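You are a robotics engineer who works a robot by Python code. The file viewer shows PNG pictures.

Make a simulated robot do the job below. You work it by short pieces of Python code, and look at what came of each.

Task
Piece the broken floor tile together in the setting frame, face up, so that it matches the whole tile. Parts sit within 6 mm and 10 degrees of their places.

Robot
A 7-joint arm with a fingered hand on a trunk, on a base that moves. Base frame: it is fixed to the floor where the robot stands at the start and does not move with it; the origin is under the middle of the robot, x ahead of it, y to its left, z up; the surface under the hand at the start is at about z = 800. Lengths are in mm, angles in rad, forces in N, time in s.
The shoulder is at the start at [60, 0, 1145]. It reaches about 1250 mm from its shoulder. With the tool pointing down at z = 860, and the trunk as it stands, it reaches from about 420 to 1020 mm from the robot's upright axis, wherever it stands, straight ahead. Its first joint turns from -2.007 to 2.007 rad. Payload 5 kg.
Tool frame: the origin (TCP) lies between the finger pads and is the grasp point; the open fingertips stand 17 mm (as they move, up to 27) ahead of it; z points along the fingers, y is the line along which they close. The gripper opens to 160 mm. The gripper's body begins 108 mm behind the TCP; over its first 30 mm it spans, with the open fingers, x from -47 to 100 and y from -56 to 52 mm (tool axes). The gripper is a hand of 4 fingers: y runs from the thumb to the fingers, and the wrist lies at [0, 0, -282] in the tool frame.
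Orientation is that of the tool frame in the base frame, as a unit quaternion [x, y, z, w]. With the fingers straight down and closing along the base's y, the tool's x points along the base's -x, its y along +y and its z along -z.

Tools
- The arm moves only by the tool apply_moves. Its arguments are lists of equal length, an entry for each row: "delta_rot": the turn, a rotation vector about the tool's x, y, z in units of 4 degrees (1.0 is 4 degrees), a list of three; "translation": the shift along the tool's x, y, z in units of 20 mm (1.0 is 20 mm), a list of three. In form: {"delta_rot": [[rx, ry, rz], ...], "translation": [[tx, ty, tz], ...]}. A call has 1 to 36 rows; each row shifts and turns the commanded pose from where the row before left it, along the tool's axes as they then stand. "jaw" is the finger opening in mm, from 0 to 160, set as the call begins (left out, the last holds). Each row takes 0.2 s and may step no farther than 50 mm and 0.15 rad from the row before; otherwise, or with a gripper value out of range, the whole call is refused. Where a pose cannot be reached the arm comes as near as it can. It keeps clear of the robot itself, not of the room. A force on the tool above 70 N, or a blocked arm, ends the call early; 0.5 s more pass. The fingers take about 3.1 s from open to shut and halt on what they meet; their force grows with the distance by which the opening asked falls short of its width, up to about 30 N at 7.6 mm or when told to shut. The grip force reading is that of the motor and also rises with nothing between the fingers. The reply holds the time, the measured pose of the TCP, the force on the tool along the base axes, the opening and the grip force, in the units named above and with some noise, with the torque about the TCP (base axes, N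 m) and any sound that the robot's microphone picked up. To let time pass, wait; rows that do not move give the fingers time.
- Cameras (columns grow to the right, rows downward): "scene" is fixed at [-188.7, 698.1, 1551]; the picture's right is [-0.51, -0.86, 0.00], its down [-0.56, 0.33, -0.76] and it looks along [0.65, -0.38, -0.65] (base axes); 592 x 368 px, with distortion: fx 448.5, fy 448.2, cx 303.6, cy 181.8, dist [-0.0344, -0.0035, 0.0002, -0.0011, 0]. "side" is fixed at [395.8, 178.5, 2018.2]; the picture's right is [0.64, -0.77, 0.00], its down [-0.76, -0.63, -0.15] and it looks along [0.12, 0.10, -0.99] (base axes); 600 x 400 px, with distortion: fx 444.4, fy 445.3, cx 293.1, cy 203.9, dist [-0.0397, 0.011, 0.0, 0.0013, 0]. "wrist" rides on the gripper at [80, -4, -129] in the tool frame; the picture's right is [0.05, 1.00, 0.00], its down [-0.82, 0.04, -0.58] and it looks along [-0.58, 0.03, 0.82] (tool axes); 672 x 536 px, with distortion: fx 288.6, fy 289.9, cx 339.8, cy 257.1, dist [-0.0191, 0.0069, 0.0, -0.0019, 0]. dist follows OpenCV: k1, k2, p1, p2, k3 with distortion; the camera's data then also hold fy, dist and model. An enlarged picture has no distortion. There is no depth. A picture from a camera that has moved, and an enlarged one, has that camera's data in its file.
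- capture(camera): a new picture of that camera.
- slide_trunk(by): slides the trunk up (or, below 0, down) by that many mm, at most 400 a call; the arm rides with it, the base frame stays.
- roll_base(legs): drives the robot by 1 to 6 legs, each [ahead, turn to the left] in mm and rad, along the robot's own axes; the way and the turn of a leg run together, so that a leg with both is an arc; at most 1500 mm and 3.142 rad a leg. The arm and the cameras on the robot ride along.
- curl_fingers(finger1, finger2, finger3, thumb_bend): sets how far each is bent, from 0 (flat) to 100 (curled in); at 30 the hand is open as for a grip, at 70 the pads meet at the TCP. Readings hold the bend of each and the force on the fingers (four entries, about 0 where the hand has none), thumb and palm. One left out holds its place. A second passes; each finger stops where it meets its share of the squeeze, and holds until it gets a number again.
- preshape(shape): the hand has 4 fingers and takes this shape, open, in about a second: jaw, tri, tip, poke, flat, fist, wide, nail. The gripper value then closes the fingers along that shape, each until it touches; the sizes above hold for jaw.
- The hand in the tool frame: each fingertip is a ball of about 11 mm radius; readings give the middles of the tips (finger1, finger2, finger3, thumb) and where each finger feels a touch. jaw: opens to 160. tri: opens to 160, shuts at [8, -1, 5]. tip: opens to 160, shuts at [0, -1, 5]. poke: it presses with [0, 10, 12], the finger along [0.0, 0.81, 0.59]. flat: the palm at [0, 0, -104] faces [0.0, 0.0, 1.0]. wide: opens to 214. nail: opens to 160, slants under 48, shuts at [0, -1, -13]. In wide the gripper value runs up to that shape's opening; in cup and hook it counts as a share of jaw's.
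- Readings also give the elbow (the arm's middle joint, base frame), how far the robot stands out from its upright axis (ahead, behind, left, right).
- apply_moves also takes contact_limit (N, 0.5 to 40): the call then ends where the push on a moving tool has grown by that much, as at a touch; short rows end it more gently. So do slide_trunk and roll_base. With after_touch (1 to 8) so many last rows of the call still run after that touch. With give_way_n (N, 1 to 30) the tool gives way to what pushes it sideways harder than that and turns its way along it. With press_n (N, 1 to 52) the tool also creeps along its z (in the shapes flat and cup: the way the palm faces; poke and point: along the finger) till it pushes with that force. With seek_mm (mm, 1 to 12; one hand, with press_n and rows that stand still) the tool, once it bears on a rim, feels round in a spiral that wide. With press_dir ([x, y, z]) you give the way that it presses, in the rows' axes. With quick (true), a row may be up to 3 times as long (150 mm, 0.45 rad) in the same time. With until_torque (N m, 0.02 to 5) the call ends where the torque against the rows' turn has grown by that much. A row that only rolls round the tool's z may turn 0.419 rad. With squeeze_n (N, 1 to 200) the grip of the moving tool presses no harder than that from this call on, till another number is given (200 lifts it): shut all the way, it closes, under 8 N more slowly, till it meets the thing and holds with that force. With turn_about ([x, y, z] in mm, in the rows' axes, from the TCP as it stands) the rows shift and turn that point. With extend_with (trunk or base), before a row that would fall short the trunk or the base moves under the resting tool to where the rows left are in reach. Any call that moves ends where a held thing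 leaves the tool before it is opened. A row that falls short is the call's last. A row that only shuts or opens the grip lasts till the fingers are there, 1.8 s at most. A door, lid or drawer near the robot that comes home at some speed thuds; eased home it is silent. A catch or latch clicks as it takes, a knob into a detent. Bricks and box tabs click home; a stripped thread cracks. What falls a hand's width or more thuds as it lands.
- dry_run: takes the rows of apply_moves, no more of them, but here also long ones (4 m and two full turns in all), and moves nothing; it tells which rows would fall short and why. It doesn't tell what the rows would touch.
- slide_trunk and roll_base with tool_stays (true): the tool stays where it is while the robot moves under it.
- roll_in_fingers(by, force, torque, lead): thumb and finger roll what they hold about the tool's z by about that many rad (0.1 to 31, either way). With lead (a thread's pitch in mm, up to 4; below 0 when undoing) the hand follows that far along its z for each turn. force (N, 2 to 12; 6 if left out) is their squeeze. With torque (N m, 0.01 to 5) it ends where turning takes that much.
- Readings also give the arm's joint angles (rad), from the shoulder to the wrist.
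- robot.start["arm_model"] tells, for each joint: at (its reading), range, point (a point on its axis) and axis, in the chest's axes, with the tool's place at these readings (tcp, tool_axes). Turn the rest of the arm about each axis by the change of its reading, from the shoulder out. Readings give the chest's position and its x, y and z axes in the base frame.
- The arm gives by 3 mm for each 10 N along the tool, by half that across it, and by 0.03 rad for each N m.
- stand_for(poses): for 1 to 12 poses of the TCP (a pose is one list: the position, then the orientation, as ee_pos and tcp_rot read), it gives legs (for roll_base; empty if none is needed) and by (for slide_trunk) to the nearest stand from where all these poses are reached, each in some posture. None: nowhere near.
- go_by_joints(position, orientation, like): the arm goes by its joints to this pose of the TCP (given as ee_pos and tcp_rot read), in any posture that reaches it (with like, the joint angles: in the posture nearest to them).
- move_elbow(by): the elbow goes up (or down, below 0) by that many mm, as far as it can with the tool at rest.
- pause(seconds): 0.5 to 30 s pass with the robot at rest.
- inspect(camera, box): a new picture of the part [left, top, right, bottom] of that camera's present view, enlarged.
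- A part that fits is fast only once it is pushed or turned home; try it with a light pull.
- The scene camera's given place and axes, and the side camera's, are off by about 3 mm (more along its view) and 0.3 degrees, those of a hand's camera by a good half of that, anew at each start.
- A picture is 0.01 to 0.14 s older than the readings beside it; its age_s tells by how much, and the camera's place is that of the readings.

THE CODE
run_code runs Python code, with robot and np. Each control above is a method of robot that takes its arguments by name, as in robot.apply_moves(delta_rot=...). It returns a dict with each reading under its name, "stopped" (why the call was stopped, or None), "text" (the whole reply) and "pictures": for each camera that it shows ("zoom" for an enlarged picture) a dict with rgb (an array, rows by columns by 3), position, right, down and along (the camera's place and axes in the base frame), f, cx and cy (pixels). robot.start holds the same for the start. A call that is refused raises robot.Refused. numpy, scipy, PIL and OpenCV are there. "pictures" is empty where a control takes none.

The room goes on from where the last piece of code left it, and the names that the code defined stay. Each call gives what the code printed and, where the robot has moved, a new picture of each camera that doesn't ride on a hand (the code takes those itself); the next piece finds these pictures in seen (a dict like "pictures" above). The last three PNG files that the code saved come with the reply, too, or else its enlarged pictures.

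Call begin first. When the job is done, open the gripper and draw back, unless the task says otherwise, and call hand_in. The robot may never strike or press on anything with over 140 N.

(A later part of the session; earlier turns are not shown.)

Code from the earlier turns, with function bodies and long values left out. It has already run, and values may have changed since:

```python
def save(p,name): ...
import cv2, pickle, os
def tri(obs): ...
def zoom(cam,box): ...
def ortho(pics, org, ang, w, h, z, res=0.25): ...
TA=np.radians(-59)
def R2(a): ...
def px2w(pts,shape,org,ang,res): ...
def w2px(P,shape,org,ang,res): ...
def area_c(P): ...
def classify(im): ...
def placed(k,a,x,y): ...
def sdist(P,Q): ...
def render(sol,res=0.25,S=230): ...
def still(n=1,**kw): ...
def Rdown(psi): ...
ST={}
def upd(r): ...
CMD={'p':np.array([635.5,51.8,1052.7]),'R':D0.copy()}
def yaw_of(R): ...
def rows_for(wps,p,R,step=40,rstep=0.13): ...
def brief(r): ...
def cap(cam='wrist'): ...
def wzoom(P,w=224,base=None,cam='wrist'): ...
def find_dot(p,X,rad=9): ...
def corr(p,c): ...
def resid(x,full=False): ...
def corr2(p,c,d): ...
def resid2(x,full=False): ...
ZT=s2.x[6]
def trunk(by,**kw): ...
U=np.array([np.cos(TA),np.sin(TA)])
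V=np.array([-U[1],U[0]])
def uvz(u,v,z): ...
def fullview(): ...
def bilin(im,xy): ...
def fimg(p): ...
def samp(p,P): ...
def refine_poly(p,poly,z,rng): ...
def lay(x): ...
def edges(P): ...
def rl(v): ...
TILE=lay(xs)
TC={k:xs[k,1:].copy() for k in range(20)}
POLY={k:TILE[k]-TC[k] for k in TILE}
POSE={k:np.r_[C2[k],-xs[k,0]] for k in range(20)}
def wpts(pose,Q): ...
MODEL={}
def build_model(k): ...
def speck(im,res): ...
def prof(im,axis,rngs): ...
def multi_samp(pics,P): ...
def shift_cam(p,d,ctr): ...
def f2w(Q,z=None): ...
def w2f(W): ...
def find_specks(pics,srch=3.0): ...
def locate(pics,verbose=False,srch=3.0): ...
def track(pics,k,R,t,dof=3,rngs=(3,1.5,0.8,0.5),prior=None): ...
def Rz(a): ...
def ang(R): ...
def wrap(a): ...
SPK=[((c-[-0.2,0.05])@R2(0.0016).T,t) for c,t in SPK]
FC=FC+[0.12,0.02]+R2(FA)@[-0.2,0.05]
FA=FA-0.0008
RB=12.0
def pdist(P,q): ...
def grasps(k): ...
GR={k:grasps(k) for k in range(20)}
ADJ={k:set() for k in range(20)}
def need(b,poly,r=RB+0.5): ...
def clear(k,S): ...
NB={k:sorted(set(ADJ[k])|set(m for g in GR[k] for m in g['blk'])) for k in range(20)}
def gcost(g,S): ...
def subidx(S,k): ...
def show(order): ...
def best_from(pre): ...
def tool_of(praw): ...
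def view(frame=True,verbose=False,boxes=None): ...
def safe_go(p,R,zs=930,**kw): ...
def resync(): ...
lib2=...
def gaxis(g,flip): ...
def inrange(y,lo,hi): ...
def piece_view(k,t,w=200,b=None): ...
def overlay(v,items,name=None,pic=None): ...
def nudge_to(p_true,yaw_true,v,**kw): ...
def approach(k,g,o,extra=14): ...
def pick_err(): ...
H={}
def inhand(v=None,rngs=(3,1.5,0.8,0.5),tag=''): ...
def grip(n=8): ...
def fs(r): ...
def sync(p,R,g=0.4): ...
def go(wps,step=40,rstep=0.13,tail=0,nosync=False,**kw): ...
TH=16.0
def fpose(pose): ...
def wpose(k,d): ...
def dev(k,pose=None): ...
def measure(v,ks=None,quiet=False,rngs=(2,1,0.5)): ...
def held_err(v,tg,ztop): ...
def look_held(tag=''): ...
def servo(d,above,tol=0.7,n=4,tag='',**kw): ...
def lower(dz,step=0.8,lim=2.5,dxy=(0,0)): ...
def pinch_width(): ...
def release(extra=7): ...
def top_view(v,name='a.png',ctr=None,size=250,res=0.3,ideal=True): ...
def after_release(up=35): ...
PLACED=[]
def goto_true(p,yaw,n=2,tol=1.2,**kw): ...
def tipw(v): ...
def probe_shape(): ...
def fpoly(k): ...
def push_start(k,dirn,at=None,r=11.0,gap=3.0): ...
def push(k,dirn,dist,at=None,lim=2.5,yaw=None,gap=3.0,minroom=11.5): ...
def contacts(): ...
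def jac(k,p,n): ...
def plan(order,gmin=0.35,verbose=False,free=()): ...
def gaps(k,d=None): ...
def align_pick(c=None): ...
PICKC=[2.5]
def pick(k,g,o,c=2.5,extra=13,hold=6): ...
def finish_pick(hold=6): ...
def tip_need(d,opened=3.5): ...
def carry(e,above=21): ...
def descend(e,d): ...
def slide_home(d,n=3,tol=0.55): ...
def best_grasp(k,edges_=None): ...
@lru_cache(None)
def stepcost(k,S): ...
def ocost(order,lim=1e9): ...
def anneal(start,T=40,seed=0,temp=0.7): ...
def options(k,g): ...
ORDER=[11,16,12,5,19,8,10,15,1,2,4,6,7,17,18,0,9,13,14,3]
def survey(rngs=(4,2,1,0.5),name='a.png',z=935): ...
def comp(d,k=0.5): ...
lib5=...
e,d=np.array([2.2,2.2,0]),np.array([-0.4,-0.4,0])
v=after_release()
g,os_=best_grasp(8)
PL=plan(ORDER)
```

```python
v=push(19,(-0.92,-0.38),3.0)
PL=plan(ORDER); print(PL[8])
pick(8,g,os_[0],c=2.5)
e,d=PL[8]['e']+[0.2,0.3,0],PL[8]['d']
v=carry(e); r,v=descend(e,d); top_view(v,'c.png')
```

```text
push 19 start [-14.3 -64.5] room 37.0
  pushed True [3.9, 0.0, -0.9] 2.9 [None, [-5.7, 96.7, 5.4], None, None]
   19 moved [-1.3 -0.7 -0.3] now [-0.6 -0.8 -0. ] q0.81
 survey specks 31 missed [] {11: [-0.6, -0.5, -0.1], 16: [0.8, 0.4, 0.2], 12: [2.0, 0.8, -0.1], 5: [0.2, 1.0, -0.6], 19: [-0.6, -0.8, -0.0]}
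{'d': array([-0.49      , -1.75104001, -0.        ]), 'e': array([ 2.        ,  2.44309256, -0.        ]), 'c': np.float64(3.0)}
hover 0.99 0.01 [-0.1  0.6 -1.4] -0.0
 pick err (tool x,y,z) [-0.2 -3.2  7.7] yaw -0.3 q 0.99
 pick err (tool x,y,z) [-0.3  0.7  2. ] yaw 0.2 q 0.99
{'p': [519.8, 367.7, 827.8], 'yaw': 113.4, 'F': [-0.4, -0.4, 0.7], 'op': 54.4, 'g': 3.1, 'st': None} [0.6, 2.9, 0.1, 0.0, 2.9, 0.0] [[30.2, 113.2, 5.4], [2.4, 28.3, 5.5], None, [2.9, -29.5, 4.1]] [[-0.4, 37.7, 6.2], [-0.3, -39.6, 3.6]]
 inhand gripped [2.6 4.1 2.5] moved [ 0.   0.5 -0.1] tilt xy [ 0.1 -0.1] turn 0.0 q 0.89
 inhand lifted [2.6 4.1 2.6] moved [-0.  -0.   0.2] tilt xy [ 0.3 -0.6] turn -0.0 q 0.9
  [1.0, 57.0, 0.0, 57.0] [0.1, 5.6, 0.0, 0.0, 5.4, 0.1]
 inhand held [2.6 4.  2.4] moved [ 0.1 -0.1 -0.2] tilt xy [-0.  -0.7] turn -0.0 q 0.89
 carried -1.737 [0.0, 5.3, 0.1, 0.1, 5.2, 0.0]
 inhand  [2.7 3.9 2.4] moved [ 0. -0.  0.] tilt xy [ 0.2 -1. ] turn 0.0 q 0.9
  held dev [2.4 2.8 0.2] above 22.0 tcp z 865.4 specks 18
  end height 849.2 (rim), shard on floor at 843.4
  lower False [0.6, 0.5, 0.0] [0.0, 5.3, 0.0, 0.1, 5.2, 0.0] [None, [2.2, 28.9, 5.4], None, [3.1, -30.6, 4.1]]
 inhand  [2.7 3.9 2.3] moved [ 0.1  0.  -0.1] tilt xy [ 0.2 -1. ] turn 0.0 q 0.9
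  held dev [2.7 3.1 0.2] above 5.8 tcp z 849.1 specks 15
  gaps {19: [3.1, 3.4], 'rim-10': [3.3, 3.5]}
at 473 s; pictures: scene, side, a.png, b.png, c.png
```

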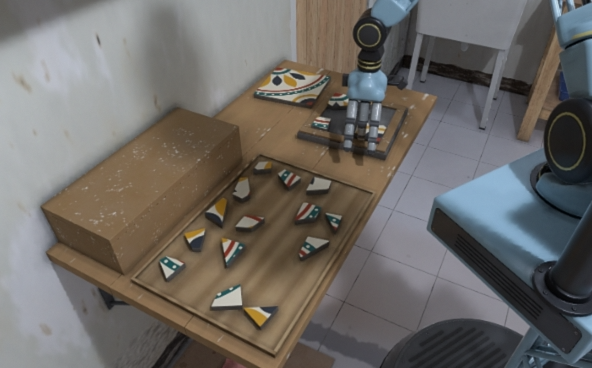

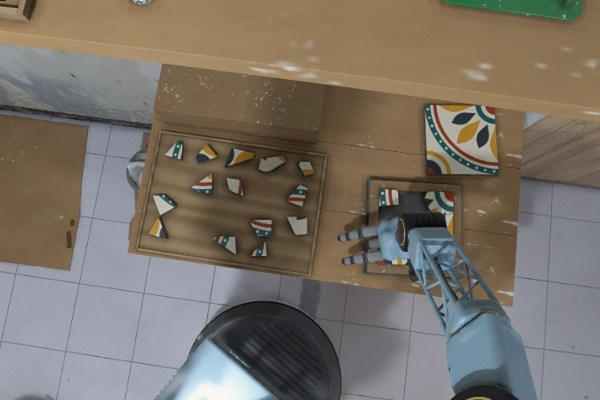

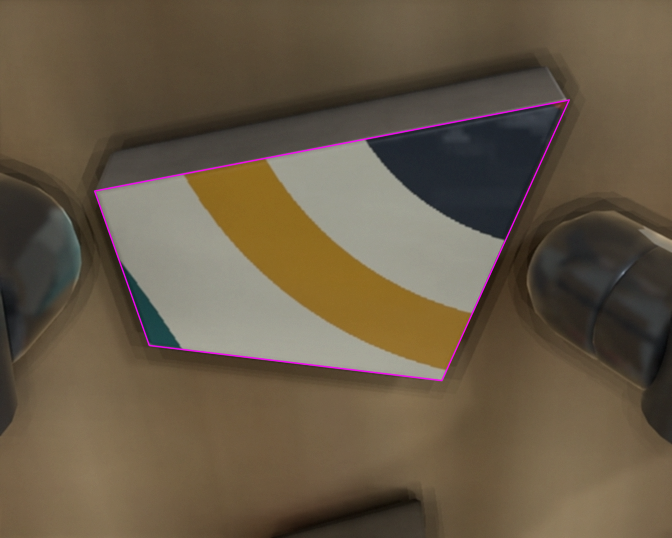

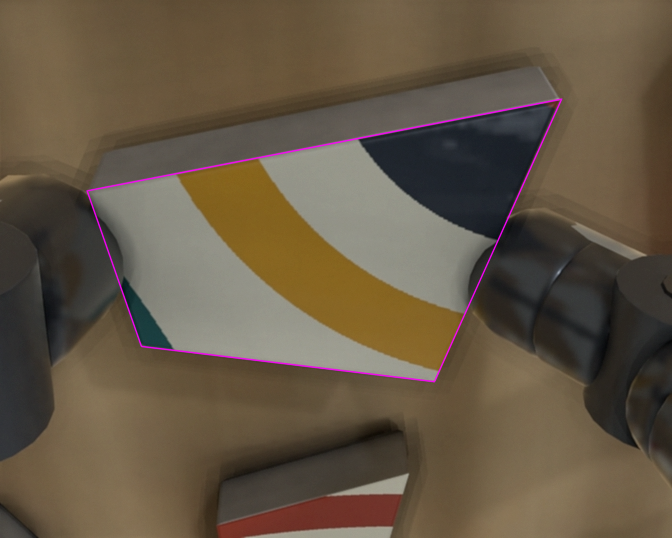

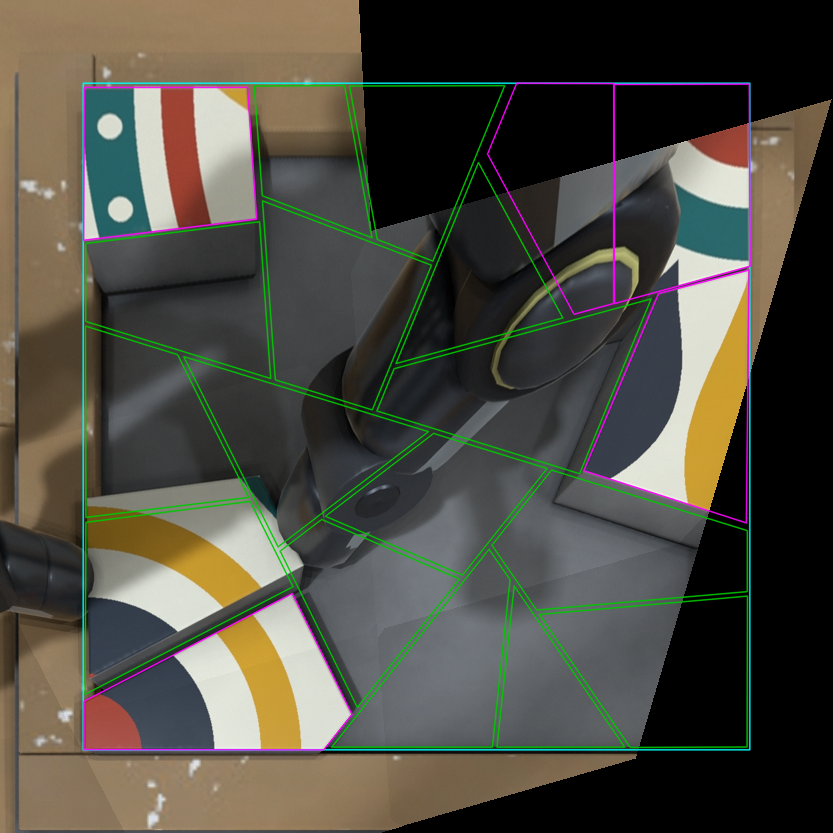

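```python
H['above']=5.2
slide_home(np.array([-0.4,-1.7,0]),tol=0.8); release(); v=after_release(); print({k:dev(k).round(1).tolist() for k in PLACED})
g,os_=best_grasp(10); PL=plan(ORDER); print(PL[10])
```

```text
inhand  [2.7 3.9 2.3] moved [-0. -0.  0.] tilt xy [ 0.2 -0.9] turn -0.0 q 0.9
  held dev [-0.7 -0.8  0.2] above 5.8 tcp z 849.1 specks 15
 inhand  [2.7 3.9 2.3] moved [ 0.  0. -0.] tilt xy [ 0.2 -0.9] turn -0.0 q 0.9
  held dev [-0.3 -1.6 -0.3] above 5.1 tcp z 848.4 specks 8
  gaps {19: [0.6, 0.3], 'rim-10': [0.5, 0.3]}
  release 60.1 [0.1, 0.2, 0.1, 0.0, 0.1, 0.0] [0.4, 0.0, 0.0] []
 laid 8 [ 0.  -1.3 -0.5] dz -0.7 tilt 0.3 q 0.94 specks 19
{11: [-0.6, -0.4, -0.1], 16: [0.8, 0.4, 0.2], 12: [2.0, 0.8, -0.1], 5: [0.1, 1.0, -0.6], 19: [-0.7, -0.7, -0.0], 8: [0.1, -1.7, -0.4]}
10 e1-3 b13 da0 off0 mg21 w37 h0 rim True
   {'flip': 0, 'yp': -105.0, 'yq': -131.0, 'vmax': 689.0, 'vcam': 652.0, 'room': [43.0, 15.0]}
   {'flip': 1, 'yp': 75.0, 'yq': 49.0, 'vmax': 632.0, 'vcam': 508.0, 'room': [15.0, 44.0]}
{'d': array([-0.49      , -0.18547326, -0.        ]), 'e': array([ 2.        ,  0.36182947, -0.        ]), 'c': np.float64(3.0)}
at 480 s; pictures: scene, side, a.png
```

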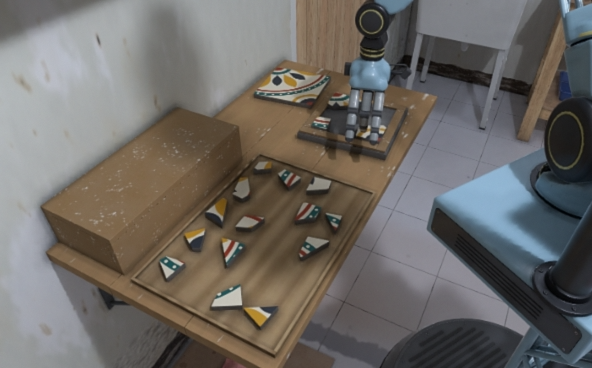

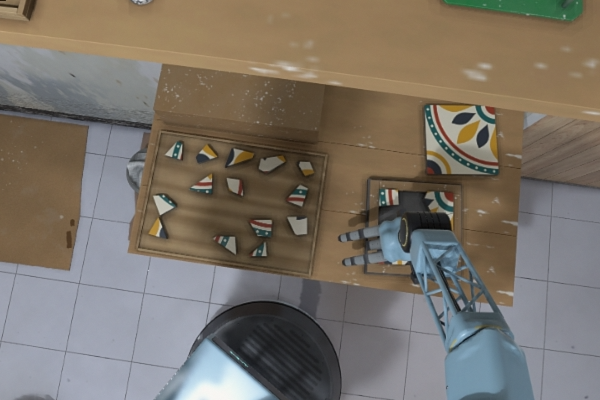

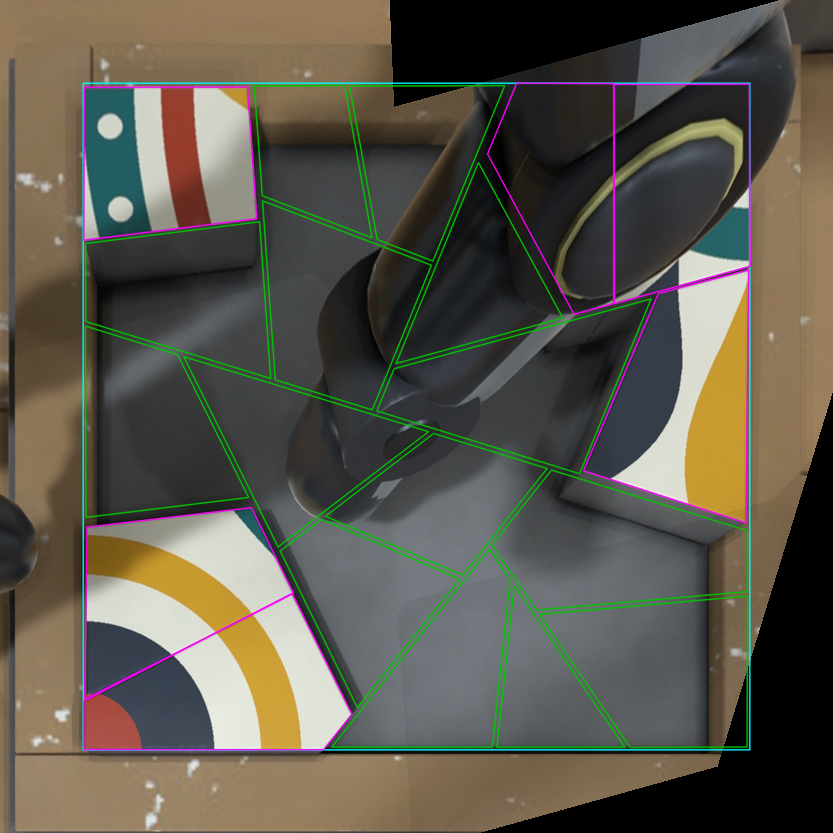

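```python
pick(10,g,os_[0],c=2.8,extra=11)
e,d=np.array([2.2,0.8,0]),np.array([-0.3,-2.2,0])
v=carry(e); r,v=descend(e,d); top_view(v,'c.png')
```

```text
hover 1.0 0.02 [ 0.6  0.5 -0.3] -0.1
 pick err (tool x,y,z) [0.1 1.3 8.1] yaw -0.1 q 1.0
 pick err (tool x,y,z) [-0.2 -0.6  2.9] yaw -0.1 q 1.0
{'p': [316.2, 569.7, 828.7], 'yaw': -104.5, 'F': [0.2, 0.5, 0.4], 'op': 32.0, 'g': 3.4, 'st': None} [0.1, 3.2, 0.0, 0.0, 3.0, 0.0] [None, [-1.1, 19.2, 7.0], None, [-2.0, -18.8, 5.2]] [[0.1, 27.2, 7.5], [-0.1, -30.4, 3.9]]
 inhand gripped [-3.1  0.4  3.2] moved [-0.2  1.3 -0.2] tilt xy [0.3 0.2] turn 0.0 q 0.89
 inhand lifted [-3.4  0.4  3.8] moved [-0.2  0.   0.5] tilt xy [0.7 0.2] turn -0.0 q 0.88
  [11.0, 62.0, 1.0, 62.0] [0.1, 5.5, 0.0, 0.0, 5.5, 0.0]
 inhand held [-3.4  0.6  3.5] moved [-0.1  0.2 -0.3] tilt xy [0.7 0.2] turn 0.0 q 0.87
 carried 0.749 [0.1, 5.6, 0.0, 0.0, 5.3, 0.1]
 inhand  [-3.2  0.6  3.1] moved [ 0.3  0.  -0.4] tilt xy [0.6 0.3] turn -0.0 q 0.83
  held dev [1.6 1.2 0.2] above 23.0 tcp z 867.0 specks 12
 inhand  [-3.1  0.6  3. ] moved [ 0.1 -0.  -0.1] tilt xy [0.6 0.3] turn 0.0 q 0.83
  held dev [1.5 1.5 0.1] above 21.2 tcp z 865.2 specks 12
  end height 849.2 (rim), shard on floor at 844.0
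  lower False [-0.8, -0.5, -0.5] [0.0, 5.6, 0.0, 0.1, 5.4, 0.0] [None, [-1.8, 18.6, 6.8], None, [-2.9, -18.3, 5.6]]
 inhand  [-3.   0.6  2.9] moved [ 0.1 -0.  -0.1] tilt xy [0.6 0.5] turn 0.1 q 0.85
  held dev [2.  1.  0.1] above 5.6 tcp z 849.5 specks 9
  gaps {8: [4.1, 3.6], 'rim-10': [2.6, 2.7]}
at 506 s; pictures: scene, side, a.png, b.png, c.png
```

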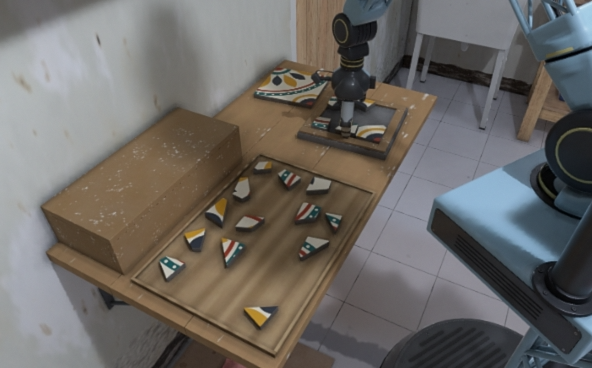

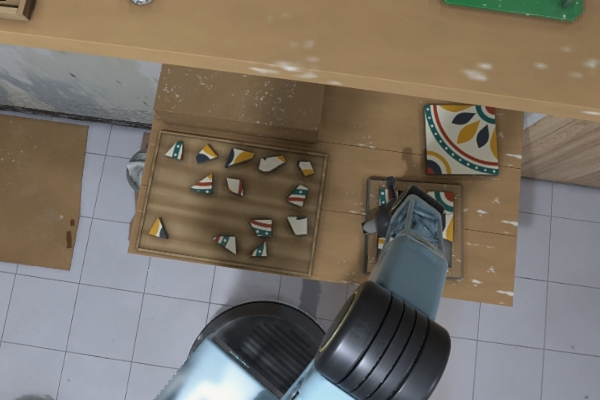

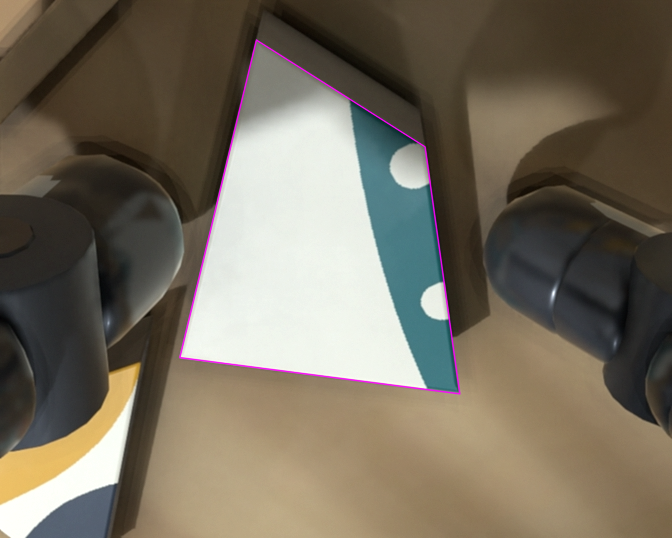

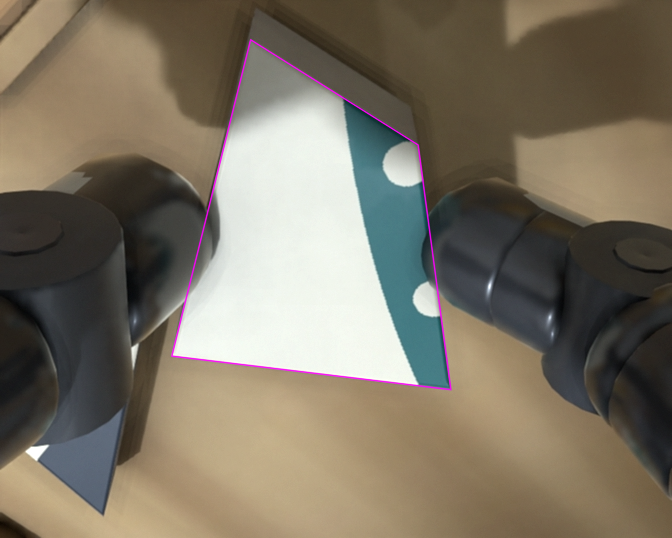

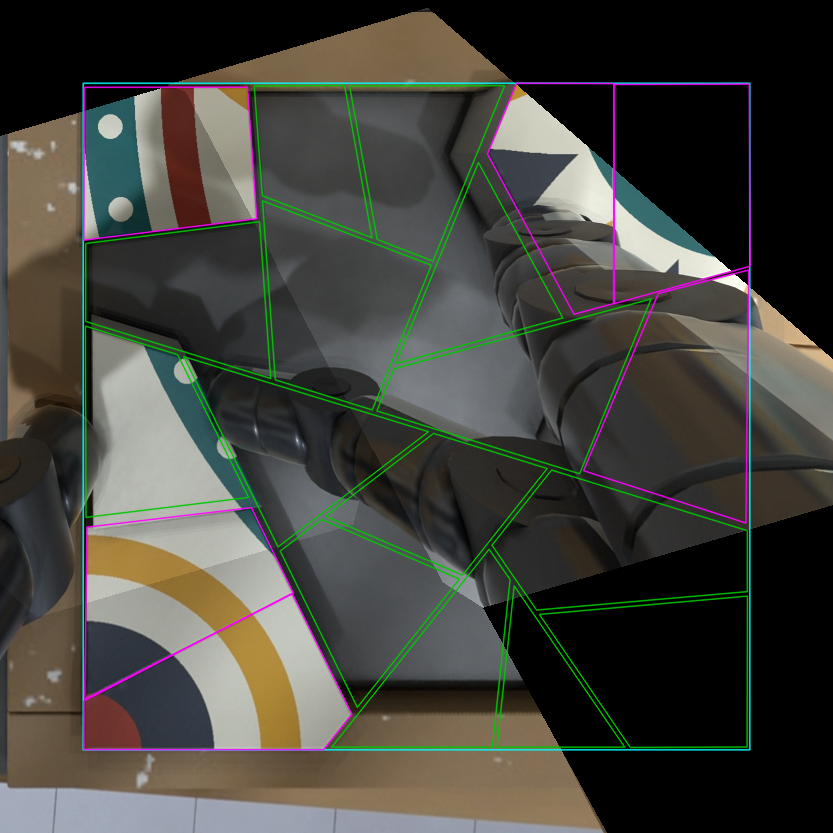

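```python
lib5=lib5.replace("r=upd(still(3,squeeze_n=30)); print(","r=upd(still(3,squeeze_n=30))\n    if max(r['bend'][0],r['bend'][2])>2: r=upd(robot.curl_fingers(finger1=0,finger3=0))\n    print("); exec(lib5); open('lib5.py','w').write(lib5)
H['above']=4.8
slide_home(np.array([-0.1,-2.2,0]),tol=0.8); release(); v=after_release(); v=survey()
PL=plan(ORDER,verbose=True)
pickle.dump(dict(POSE=POSE,PLACED=PLACED,MODEL=MODEL,SPK=SPK,FC=FC,FA=FA),open('state.pkl','wb'))
```

```text
inhand  [-3.1  0.7  2.9] moved [-0.1  0.1  0.1] tilt xy [0.8 0.3] turn 0.0 q 0.83
  held dev [-0.1 -0.6  0.1] above 4.5 tcp z 848.4 specks 9
  stopped [-0.3, 0.0, 0.6] [None, [-2.1, 18.6, 6.0], None, [-0.9, -20.8, 6.5]]
  gaps {8: [2.5, 2.1], 'rim-10': [0.6, 0.7]}
  release 39.4 [0.0, 0.0, 0.0, 0.0, 0.2, 0.1] [-0.4, -0.8, -0.5] []
 laid 10 [ 0.5 -1.3  0.9] dz 0.3 tilt 0.5 q 1.00 specks 10
 survey specks 34 missed [] {11: [-0.6, -0.4, -0.1], 16: [0.7, 0.6, 0.1], 12: [2.0, 0.9, -0.2], 5: [0.1, 1.1, -0.7], 19: [-0.7, -0.8, -0.1], 8: [0.1, -1.6, -0.4], 10: [0.6, -1.4, 0.9]}
15 final [ 1.3  0.6 -0. ] entry [0.4 0.2] clear 3.0
1 final [ 2.3  0.4 -0. ] entry [-1.5 -2. ] clear 3.0
2 final [ 0.6  0.6 -0. ] entry [-3.5 -2.4] clear 3.0
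4 final [ 2.1  0.5 -0. ] entry [ 1.1 -2. ] clear 3.0
6 final [-0.8  0.1 -0. ] entry [ 3.1 -1.9] clear 3.0
7 final [-0.9  0.7 -0. ] entry [-0.1 -1.4] clear 3.0
17 final [ 0.  -0.5 -0. ] entry [3.5 2. ] clear 3.0
18 final [-0.3 -0.  -0. ] entry [1.9 2. ] clear 3.0
0 final [-0. -0. -0.] entry [-0.2 -0.1] clear 1.8
9 final [-0.5 -0.  -0. ] entry [ 4.5 -0.7] clear 2.2
13 final [-0.   0.3 -0. ] entry [-2.   5.3] clear 3.0
14 final [-0. -0. -0.] entry [0.  0.7] clear 1.9
3 final [-0. -0. -0.] entry [-0.6  0.8] clear 1.6
at 515 s; pictures: scene, side, a.png
```

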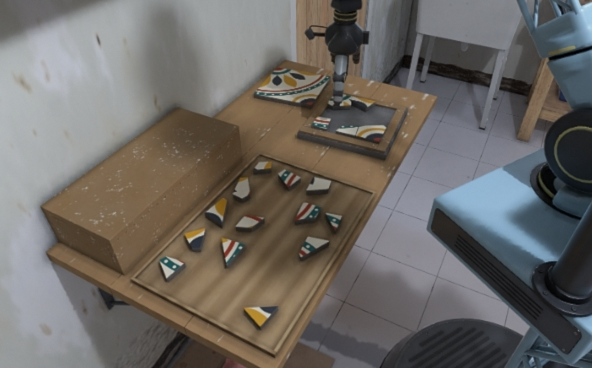

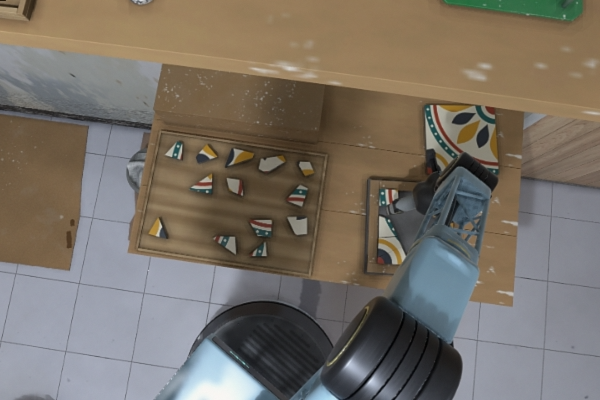

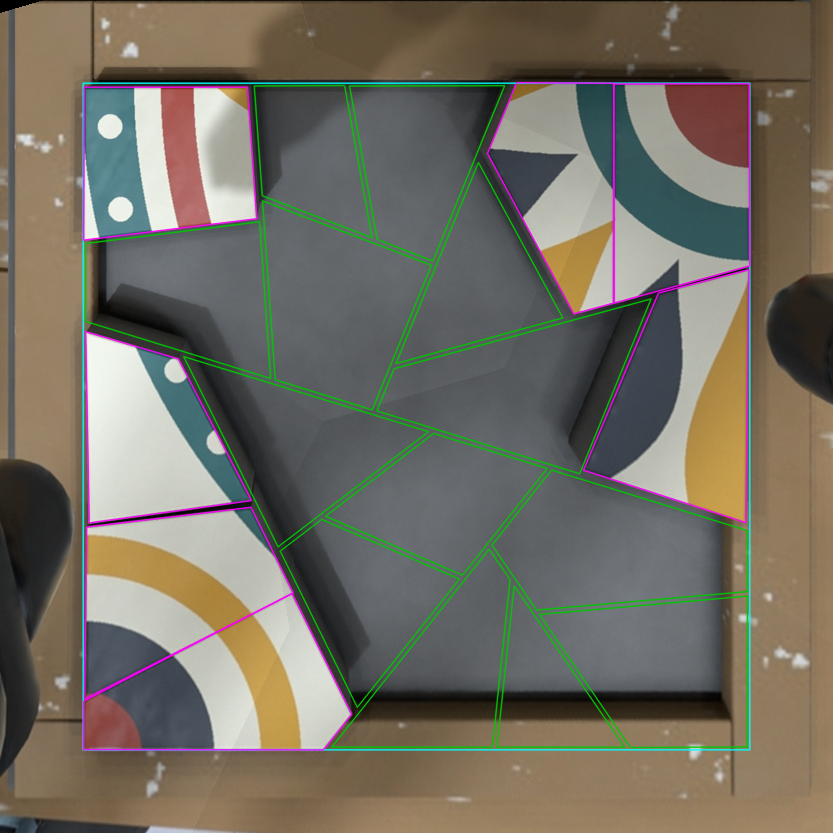

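```python
push(10,(-0.75,-0.66),3.0,look=False)
v=push(5,(0.55,0.83),2.5)
stepcost.cache_clear(); print(ocost(ORDER))
Bs=[anneal(s_,15,i,1.0)[0] for i,s_ in enumerate([ORDER,[2,6,7,15,1,0,4,17,9,18,14,13,3],[2,17,15,18,13,3,6,0,1,4,7,9,14],[1,4,15,2,14,9,6,7,3,13,18,17,0]])]
def showo(o):
    S=set(PLACED); pl=plan(o)
    for k in o:
        if k in PLACED: continue
        g=min(GR[k],key=lambda g:gcost(g,S)[0]); print(k,'e%d-%d b%.0f da%d off%d'%(g['i'],g['j'],g['beta'],g['da'],g['off']),'h%.0f'%gcost(g,S)[1],'rim' if g['rim'] else '','final',pl[k]['d'].round(1),'clear %.1f'%pl[k]['c']); S.add(k)
for b_ in Bs: print(b_)
showo(min(Bs)[1])
```

```text
push 10 start [-53.7  13.3] room 40.8
  pushed False [1.8, -1.7, 1.2] 1.6 [None, [6.2, 95.9, 7.3], None, None]
push 5 start [ 58.9 -33.6] room 42.6
  pushed False [0.7, 0.5, -0.5] 0.3 None
   10 moved [-1.2 -0.7 -1. ] now [-0.6 -2.1 -0.1] q1.00
 survey specks 35 missed [19, 8] {11: [-0.6, -0.4, -0.1], 16: [0.8, 0.5, 0.1], 12: [2.1, 0.9, -0.1], 5: [0.1, 1.1, -0.7], 19: [-0.7, -0.8, -0.1], 8: [0.1, -1.6, -0.4], 10: [-0.6, -2.1, -0.1]}
40.73828979208879
(np.float64(39.891776572971416), [2, 15, 1, 4, 6, 9, 7, 0, 17, 18, 13, 3, 14])
(np.float64(39.891776572971416), [2, 6, 7, 15, 1, 0, 4, 17, 9, 18, 14, 13, 3])
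(np.float64(39.89177657297141), [2, 6, 15, 1, 7, 0, 4, 17, 18, 13, 9, 3, 14])
(np.float64(39.89177657297141), [2, 15, 6, 7, 1, 4, 0, 17, 18, 13, 9, 3, 14])
2 e0-2 b16 da4 off-2 h0  final [ 0.6  0.6 -0. ] clear 3.0
6 e1-2 b27 da0 off0 h0  final [-1.8 -0.  -0. ] clear 3.0
15 e0-1 b25 da0 off0 h12  final [ 1. -0. -0.] clear 3.0
1 e0-2 b11 da0 off2 h0 rim final [ 2.3  0.4 -0. ] clear 3.0
7 e1-3 b3 da0 off0 h12  final [-1.2  1.7 -0. ] clear 3.0
0 e0-2 b7 da0 off0 h12  final [-0.1 -0.  -0. ] clear 3.0
4 e0-2 b11 da0 off0 h2 rim final [ 2.2  0.5 -0. ] clear 3.0
17 e1-3 b16 da0 off0 h12  final [-1.8 -0.5 -0. ] clear 2.8
18 e1-2 b28 da0 off-1 h0 rim final [-2.1 -0.  -0. ] clear 3.0
13 e0-2 b2 da0 off0 h0 rim final [-0.  -0.5 -0. ] clear 3.0
9 e0-2 b2 da0 off0 h0 rim final [-0.5 -0.  -0. ] clear 2.4
3 e1-3 b11 da0 off0 h12  final [-0.6 -0.  -0. ] clear 2.3
14 e0-2 b2 da0 off0 h12  final [-0. -0. -0.] clear 2.0
at 548 s; pictures: scene, side, a.png
```

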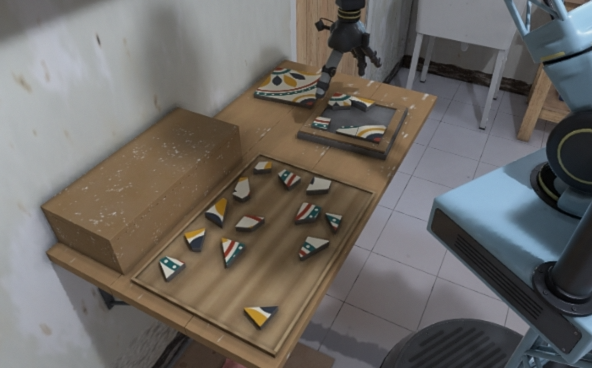

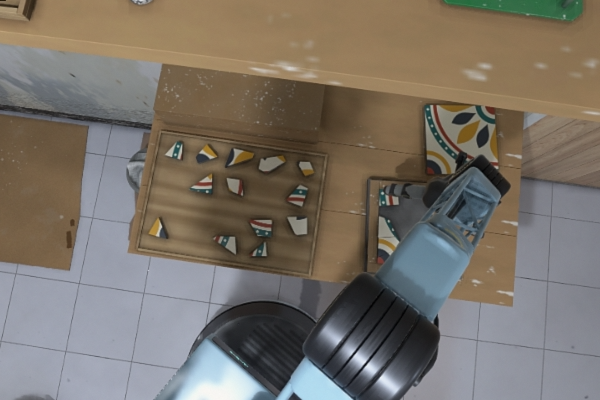

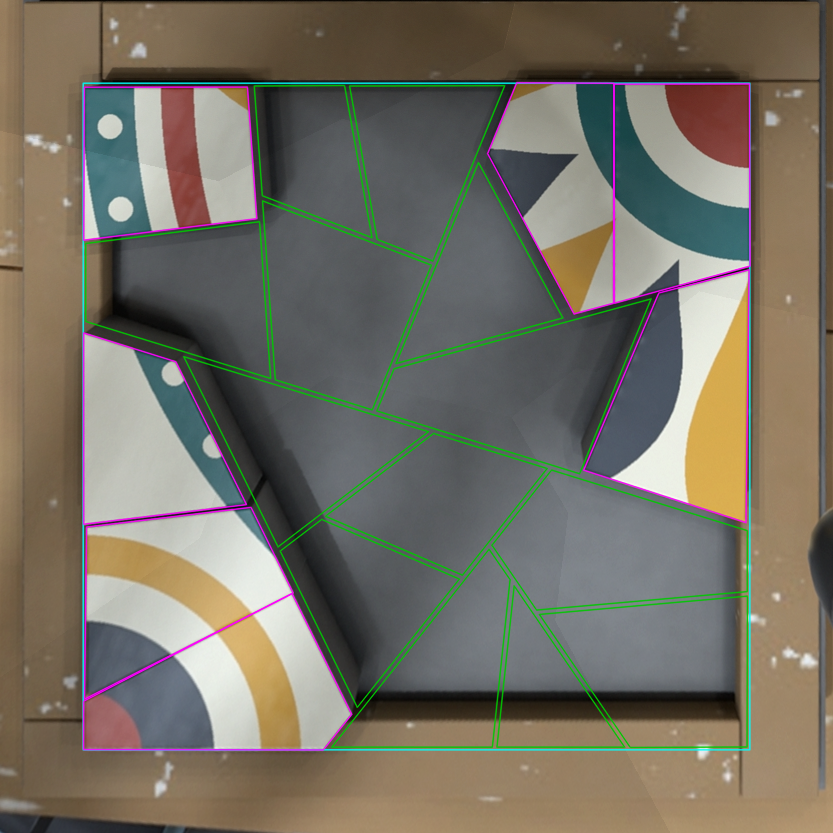

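```python
_opt=options
def options(k,g):
    out=_opt(k,g)
    for o in out: o['yp']=inrange(o['yp'],-215,145); o['yq']=inrange(o['yq'],-255,105)
    return out
ORDER=[15,1,2,4,6,7,0,17,18,13,9,3,14]; showo(ORDER)
g,os_=best_grasp(15)
```

```text
15 e1-2 b26 da0 off-1 h0  final [ 1.3  0.6 -0. ] clear 3.0
1 e0-2 b11 da0 off2 h0 rim final [ 2.3  0.4 -0. ] clear 3.0
2 e0-2 b16 da0 off0 h12  final [ 0.6  0.6 -0. ] clear 3.0
4 e0-2 b11 da0 off0 h2 rim final [ 2.2  0.5 -0. ] clear 3.0
6 e1-2 b27 da0 off0 h0  final [-1.8 -0.  -0. ] clear 3.0
7 e1-3 b3 da0 off0 h12  final [-1.2  1.7 -0. ] clear 3.0
0 e0-2 b7 da0 off0 h12  final [-0.1 -0.  -0. ] clear 3.0
17 e1-3 b16 da0 off0 h12  final [-1.8 -0.5 -0. ] clear 2.8
18 e1-2 b28 da0 off-1 h0 rim final [-2.1 -0.  -0. ] clear 3.0
13 e0-2 b2 da0 off0 h0 rim final [-0.  -0.5 -0. ] clear 3.0
9 e0-2 b2 da0 off0 h0 rim final [-0.5 -0.  -0. ] clear 2.4
3 e1-3 b11 da0 off0 h12  final [-0.6 -0.  -0. ] clear 2.3
14 e0-2 b2 da0 off0 h12  final [-0. -0. -0.] clear 2.0
15 e1-2 b26 da0 off-1 mg14 w31 h0 rim False
   {'flip': 0, 'yp': -143.0, 'yq': -13.0, 'vmax': 552.0, 'vcam': 602.0, 'room': [61.0, 7.0]}
   {'flip': 1, 'yp': 37.0, 'yq': -193.0, 'vmax': 524.0, 'vcam': 395.0, 'room': [6.0, 61.0]}
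at 548 s; pictures: none, as the robot has not moved
```

```python
lib2=lib2.replace("""r=go([(np.r_[(w+CMD['p'][:2])/2,zt+8],Rdown(o['yp']))],step=12,tail=1)
    if r['stopped']: raise RuntimeError(r['stopped'])""","""dxy=np.clip(w-v['p'][:2],-8,8); zc=CMD['p'][2]-v['p'][2]+t[2]-zt
    r=go([(np.r_[CMD['p'][:2]+dxy,zt+zc+21],Rdown(o['yp']))],step=12,tail=1,nosync=True)
    v,tg,yw,el,dy=pick_err()
    r=nudge_to(tg+[0,0,18],yw,v,nosync=True)
    r=go([(CMD['p']-[0,0,12],CMD['R'])],step=2,contact_limit=3,tail=1,nosync=True)
    if r['stopped']: print('  touched',r['ee_pos'],r['force'],r.get('touch'))""")
keep=dict(options=options,align_pick=align_pick,TH=TH)
exec(lib2); globals().update(keep); open('lib2.py','w').write(lib2)
if CMD['p'][2]<868: go([(np.r_[CMD['p'][:2],872],CMD['R'])],step=8)
PICKC[0]=1.5; approach(15,g,os_[1],extra=9); print(brief(ST['r']),ST['r']['finger forces'])
```

```text
hover 0.98 0.01 [-1.1 -0.2 -0.4] -0.1
 pick err (tool x,y,z) [-0.3  0.3 19.9] yaw -0.1 q 0.96
 pick err (tool x,y,z) [-0.5 -0.5  6.1] yaw -0.1 q 0.92
 pick err (tool x,y,z) [ 0.4 -0.1  1.5] yaw -0.1 q 0.92
{'p': [256.8, 539.0, 828.1], 'yaw': 36.7, 'F': [-0.9, -0.4, -0.8], 'op': 40.7, 'g': 0.1, 'st': None} [0.1, 0.0, 0.1, 0.0, 0.0, 0.0]
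at 559 s; pictures: scene, side, a.png
```

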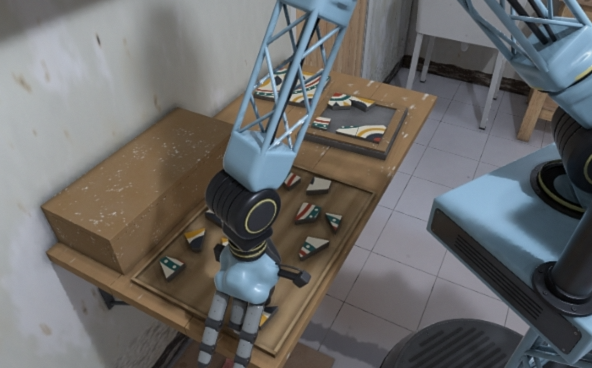

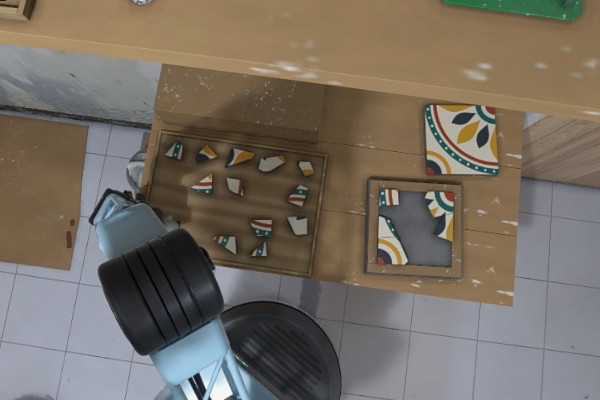

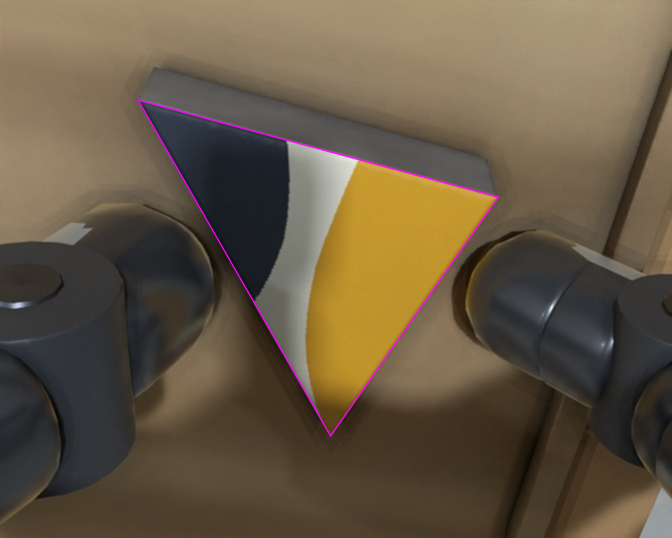

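```python
r=grip(3); inhand(tag='gripped')
r=go([(CMD['p']+[0,0,5],CMD['R'])],step=2,tail=1,nosync=True); inhand(tag='lifted')
r=upd(robot.pause(seconds=4)); v=inhand(tag='4s'); print(r['finger forces'])
overlay(v,[(H['k'],H['R'],H['t'],(255,0,255))],'b.png')
```

```text
{'p': [256.8, 539.0, 828.4], 'yaw': 36.7, 'F': [0.7, 0.3, -0.4], 'op': 25.0, 'g': 2.4, 'st': None} [0.0, 1.9, 0.1, 0.0, 1.9, 0.1] [None, [4.3, 12.2, 6.0], None, [5.0, -16.0, 3.7]] [[-0.3, 20.3, 5.7], [0.1, -25.9, 4.2]]
 inhand gripped [10.9 -3.   2.3] moved [ 4.2 -0.4  0.2] tilt xy [-0.2  0.1] turn 1.1 q 0.85
 inhand lifted [16.7 -3.9  6.6] moved [ 5.8 -0.9  4.4] tilt xy [-0.1  0.3] turn -0.1 q 0.84
 inhand 4s [16.7 -3.8  6.6] moved [ 0.   0.1 -0. ] tilt xy [-0.1  0.3] turn -0.0 q 0.85
[0.0, 0.3, 0.0, 0.0, 0.4, 0.0]
at 566 s; pictures: scene, side, b.png
```

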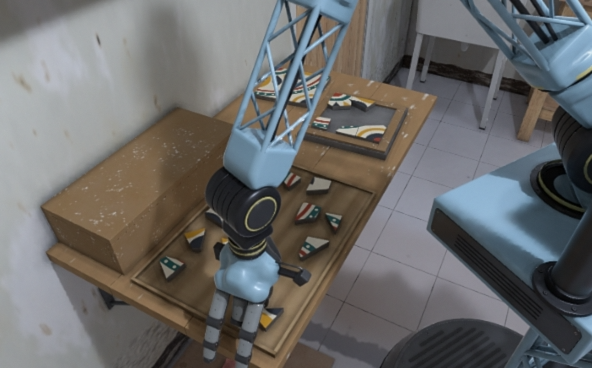

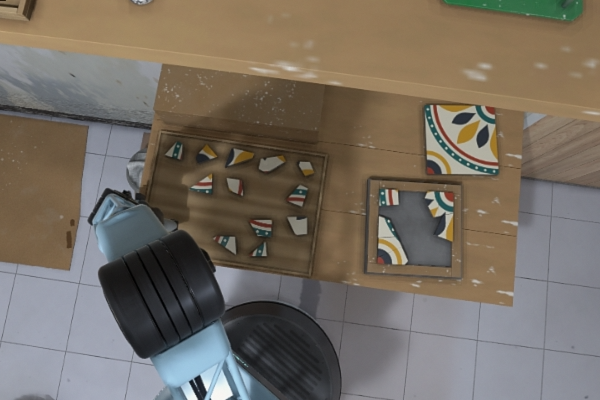

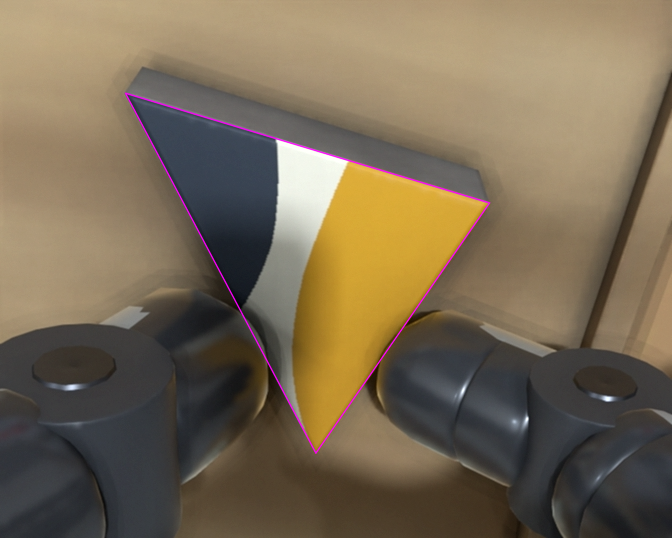

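```python
r=upd(still(4,jaw=45,squeeze_n=30)); r=go([(CMD['p']+[0,0,35],CMD['R'])],step=6,tail=1)
def retrack(k,t0,a0,rngs=(6,4,2,1,0.5)):
    v=piece_view(k,np.r_[t0[:2],ZT],200); R,t,q,e=track(v['pics'],k,Rz(a0),np.r_[t0[:2],ZT],dof=4,rngs=rngs)
    print('retrack',k,round(q,2),(t[:2]-POSE[k][:2]).round(1),round(t[2]-ZT,1))
    if q>0.6: POSE[k]=np.r_[t[:2],ang(R)]
    return v
v=retrack(15,H['t'],ang(H['R']))
def vgrasps(k):
    P=POLY[k]; T,N,L=edges(P); out=[]
    for vi in range(len(P)):
        n1,n2=N[vi-1],N[vi]
        for j in range(len(P)):
            if j in (vi,(vi-1)%len(P)): continue
            for da in np.arange(-12,12.1,2):
                y=R2(np.radians(da))@(-N[j])   # outward at the corner
                m1=np.degrees(np.arcsin(np.clip(n1[0]*y[1]-n1[1]*y[0],-1,1))); m2=np.degrees(np.arcsin(np.clip(y[0]*n2[1]-y[1]*n2[0],-1,1)))
                if min(m1,m2)<14: continue
                c2=P[vi]-y*((P[vi]-P[j])@N[j])/(y@N[j]); s=(c2-P[j])@T[j]; mg=min(s,L[j]-s); off=P[vi][0]*y[1]-P[vi][1]*y[0]
                if mg<5 or abs(off)>4: continue
                b1,b2=P[vi]+RB*y,c2+RB*N[j]; cost=1.8+(da/9)**2+(off/2)**2
                out.append(dict(i=100+vi,j=j,b1=b1,b2=b2,c1=P[vi],c2=c2,beta=0,da=da,off=off,mg=mg,cost=cost,cost0=cost,w=np.linalg.norm(b1-b2)-2*RB,wall=99))
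    return out
def annotate(k,g):
    y=(g['b1']-g['b2'])/np.linalg.norm(g['b1']-g['b2']); bs=[TC[k]+g['b1'],TC[k]+g['b2'],TC[k]+g['b1']+3*y,TC[k]+g['b2']-3*y]
    g['blk']={m:h for m in range(20) if m!=k and np.linalg.norm(TC[m]-TC[k])<120 for h in [max(need(b,TILE[m]) for b in bs)] if h>0}
    g['rim']=max(abs(b).max() for b in bs)>100-6
for k in range(20):
    if k in PLACED: continue
    GR[k]=[g for g in GR[k] if g['i']<100 and g['beta']+abs(g['da'])<=18.5]
    for g in vgrasps(k): annotate(k,g); GR[k].append(g)
    NB[k]=sorted(set(ADJ[k])|set(m for g in GR[k] for m in g['blk']))
    seenp=set(); s_=''
    for g in sorted(GR[k],key=lambda g:g['cost0']):
        if (g['i'],g['j']) not in seenp: seenp.add((g['i'],g['j'])); s_+='\n    e%d-%d b%.0f da%d off%.1f w%.0f c%.1f %s %s'%(g['i'],g['j'],g['beta'],g['da'],g['off'],g['w'],g['cost0'],{m:round(h) for m,h in g['blk'].items()},[round(o['vmax']) for o in options(k,g)])
    print(k,s_)
stepcost.cache_clear()
```

```text
retrack 15 0.99 [-8.2 -5.4] -0.2
0 
    e0-2 b7 da0 off0.0 w46 c0.7 {6: 12, 8: 11, 10: 11, 17: 12} [800, 858]
    e103-0 b0 da6 off-1.1 w48 c2.6 {6: 11, 8: 12, 10: 10, 17: 12} [855, 801]
    e101-3 b0 da-12 off1.2 w45 c3.9 {3: 12, 7: 10, 8: 8, 17: 12, 18: 11, 19: 12} [774, 829]
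1 
    e0-2 b11 da0 off0.0 w49 c1.0 {14: 12, 15: 7} [781, 833]
    e1-3 b16 da0 off0.0 w33 c1.4 {4: 12, 12: 12, 15: 11} [783, 842]
    e101-2 b0 da6 off-0.6 w53 c2.3 {14: 11, 15: 12} [790, 846]
2 
    e0-2 b16 da0 off0.0 w36 c1.4 {3: 12, 7: 12, 12: 8, 15: 12} [807, 868]
    e103-0 b0 da12 off-3.1 w46 c6.0 {3: 12, 5: 9, 15: 12} [861, 803]
3 
    e1-3 b11 da0 off0.0 w33 c0.7 {2: 3, 5: 12, 13: 12} [799, 862]
    e100-2 b0 da-2 off-0.3 w77 c1.9 {0: 10, 7: 12, 17: 8} [785, 829]
4 
    e1-3 b3 da0 off0.0 w29 c0.3 {1: 12, 11: 12} [833, 780]
    e0-2 b11 da0 off0.0 w38 c1.2 {9: 11, 11: 2, 14: 12} [802, 863]
    e100-2 b0 da-4 off0.5 w40 c2.1 {1: 6, 9: 12, 11: 9, 14: 12} [800, 857]
6 
    e101-2 b0 da6 off-0.3 w46 c2.3 {0: 10, 8: 12, 14: 12, 19: 12} [694, 748]
    e100-1 b0 da12 off-1.9 w64 c4.5 {0: 12, 7: 12, 9: 12, 10: 12} [668, 706]
7 
    e1-3 b3 da0 off0.0 w37 c0.3 {0: 12, 2: 12, 17: 7} [723, 682]
    e0-2 b7 da0 off0.0 w36 c0.4 {2: 12, 3: 12, 6: 12, 13: 4, 14: 12, 17: 12, 18: 12} [723, 783]
    e102-0 b0 da-12 off3.8 w40 c7.2 {0: 6, 2: 12, 6: 12, 14: 12, 17: 12, 18: 10} [784, 723]
9 
    e0-2 b2 da0 off0.0 w54 c0.4 {14: 12} [729, 785]
    e1-3 b12 da0 off0.0 w36 c0.8 {6: 9, 10: 12, 11: 12} [687, 730]
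    e103-0 b0 da10 off-1.1 w55 c3.3 {10: 5, 14: 12} [782, 729]
13 
    e0-2 b2 da0 off0.0 w43 c0.2 {3: 12} [621, 679]
    e1-3 b17 da0 off0.0 w48 c1.6 {18: 12} [626, 584]
    e102-3 b0 da6 off-0.7 w55 c2.4 {3: 8, 18: 12} [670, 616]
14 
    e0-2 b2 da0 off0.0 w48 c0.3 {1: 12, 4: 12, 6: 12} [643, 701]
    e1-3 b13 da0 off0.0 w42 c1.0 {2: 12, 9: 12, 15: 12} [647, 604]
    e100-2 b0 da-12 off3.3 w50 c6.3 {1: 12, 4: 12, 6: 12, 9: 5, 10: 7} [641, 695]
    e102-3 b0 da12 off-3.9 w50 c7.4 {1: 8, 9: 12, 15: 12} [694, 640]
15 
    e100-1 b0 da-2 off-0.3 w41 c1.9 {1: 12, 2: 12, 4: 11, 5: 9, 12: 10, 14: 12, 16: 8} [531, 580]
    e101-2 b0 da-12 off1.9 w53 c4.4 {1: 12, 2: 12, 12: 11} [531, 579]
    e102-0 b0 da12 off-2.6 w51 c5.2 {2: 11, 6: 12, 12: 12, 14: 12} [627, 574]
17 
    e1-3 b16 da0 off0.0 w30 c1.4 {0: 12, 18: 12} [629, 567]
    e101-3 b0 da-12 off2.7 w38 c5.4 {0: 12, 18: 8} [623, 563]
18 
    e101-2 b0 da10 off-1.4 w32 c3.5 {3: 4, 13: 12, 17: 9} [534, 586]
    e100-1 b0 da12 off-2.4 w49 c5.0 {3: 12, 7: 12, 17: 12} [520, 564]
at 570 s; pictures: scene, side, 1380_zoom.png
```

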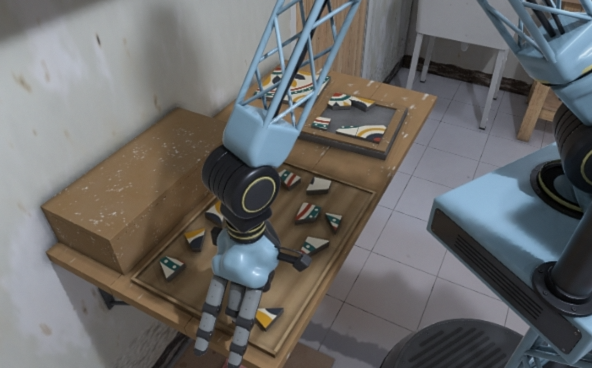

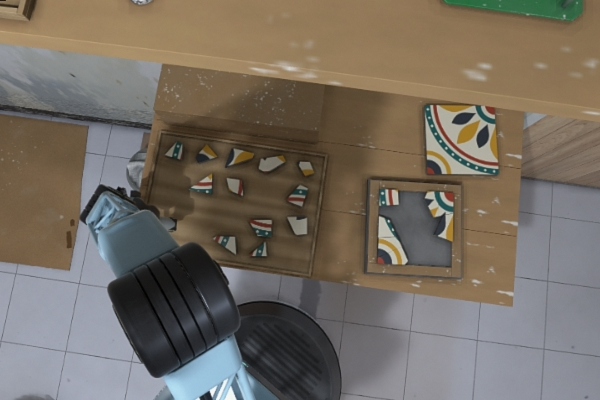

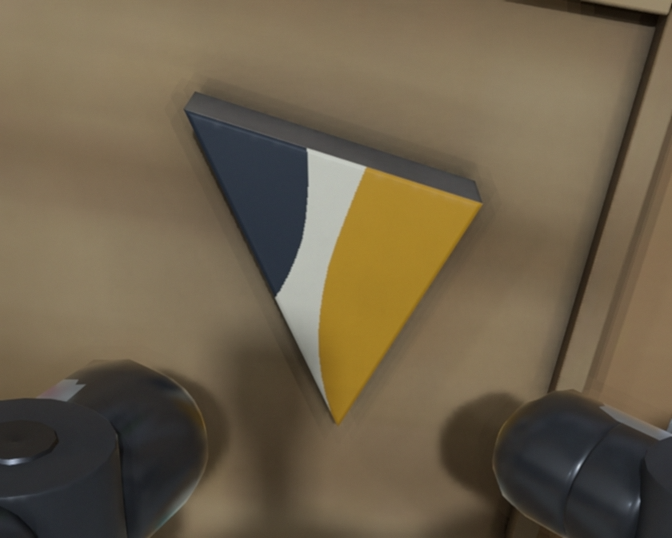

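```python
g,os_=best_grasp(15,(100,1))
print(wpts(POSE[15],POLY[15])@U,wpts(POSE[15],POLY[15])@V)
v=piece_view(15,uvz(-350,460,ZT),300)
im=ortho(v['pics'],uvz(-335,480,0)[:2],TA,120,120,ZT-6,0.2).copy()
for u_ in (-370,-360):
    q=w2px(np.array([uvz(u_,430,0),uvz(u_,530,0)]),im.shape,uvz(-335,480,0)[:2],TA,0.2).astype(int); cv2.line(im,tuple(q[0]),tuple(q[1]),(0,255,255),1)
for v_ in (435,445):
    q=w2px(np.array([uvz(-390,v_,0),uvz(-290,v_,0)]),im.shape,uvz(-335,480,0)[:2],TA,0.2).astype(int); cv2.line(im,tuple(q[0]),tuple(q[1]),(0,255,255),1)
save(im,'a.png')
```

```text
15 e100-1 b0 da-2 off0 mg32 w41 h10 rim False
   {'flip': 0, 'yp': 60.0, 'yq': -168.0, 'vmax': 531.0, 'vcam': 398.0, 'room': [3.0, 56.0]}
   {'flip': 1, 'yp': -120.0, 'yq': 12.0, 'vmax': 580.0, 'vcam': 577.0, 'room': [56.0, 4.0]}
[-349.05369861 -296.55450218 -330.00906611] [465.64035609 457.95632929 513.90798083]
at 570 s; pictures: a.png
```

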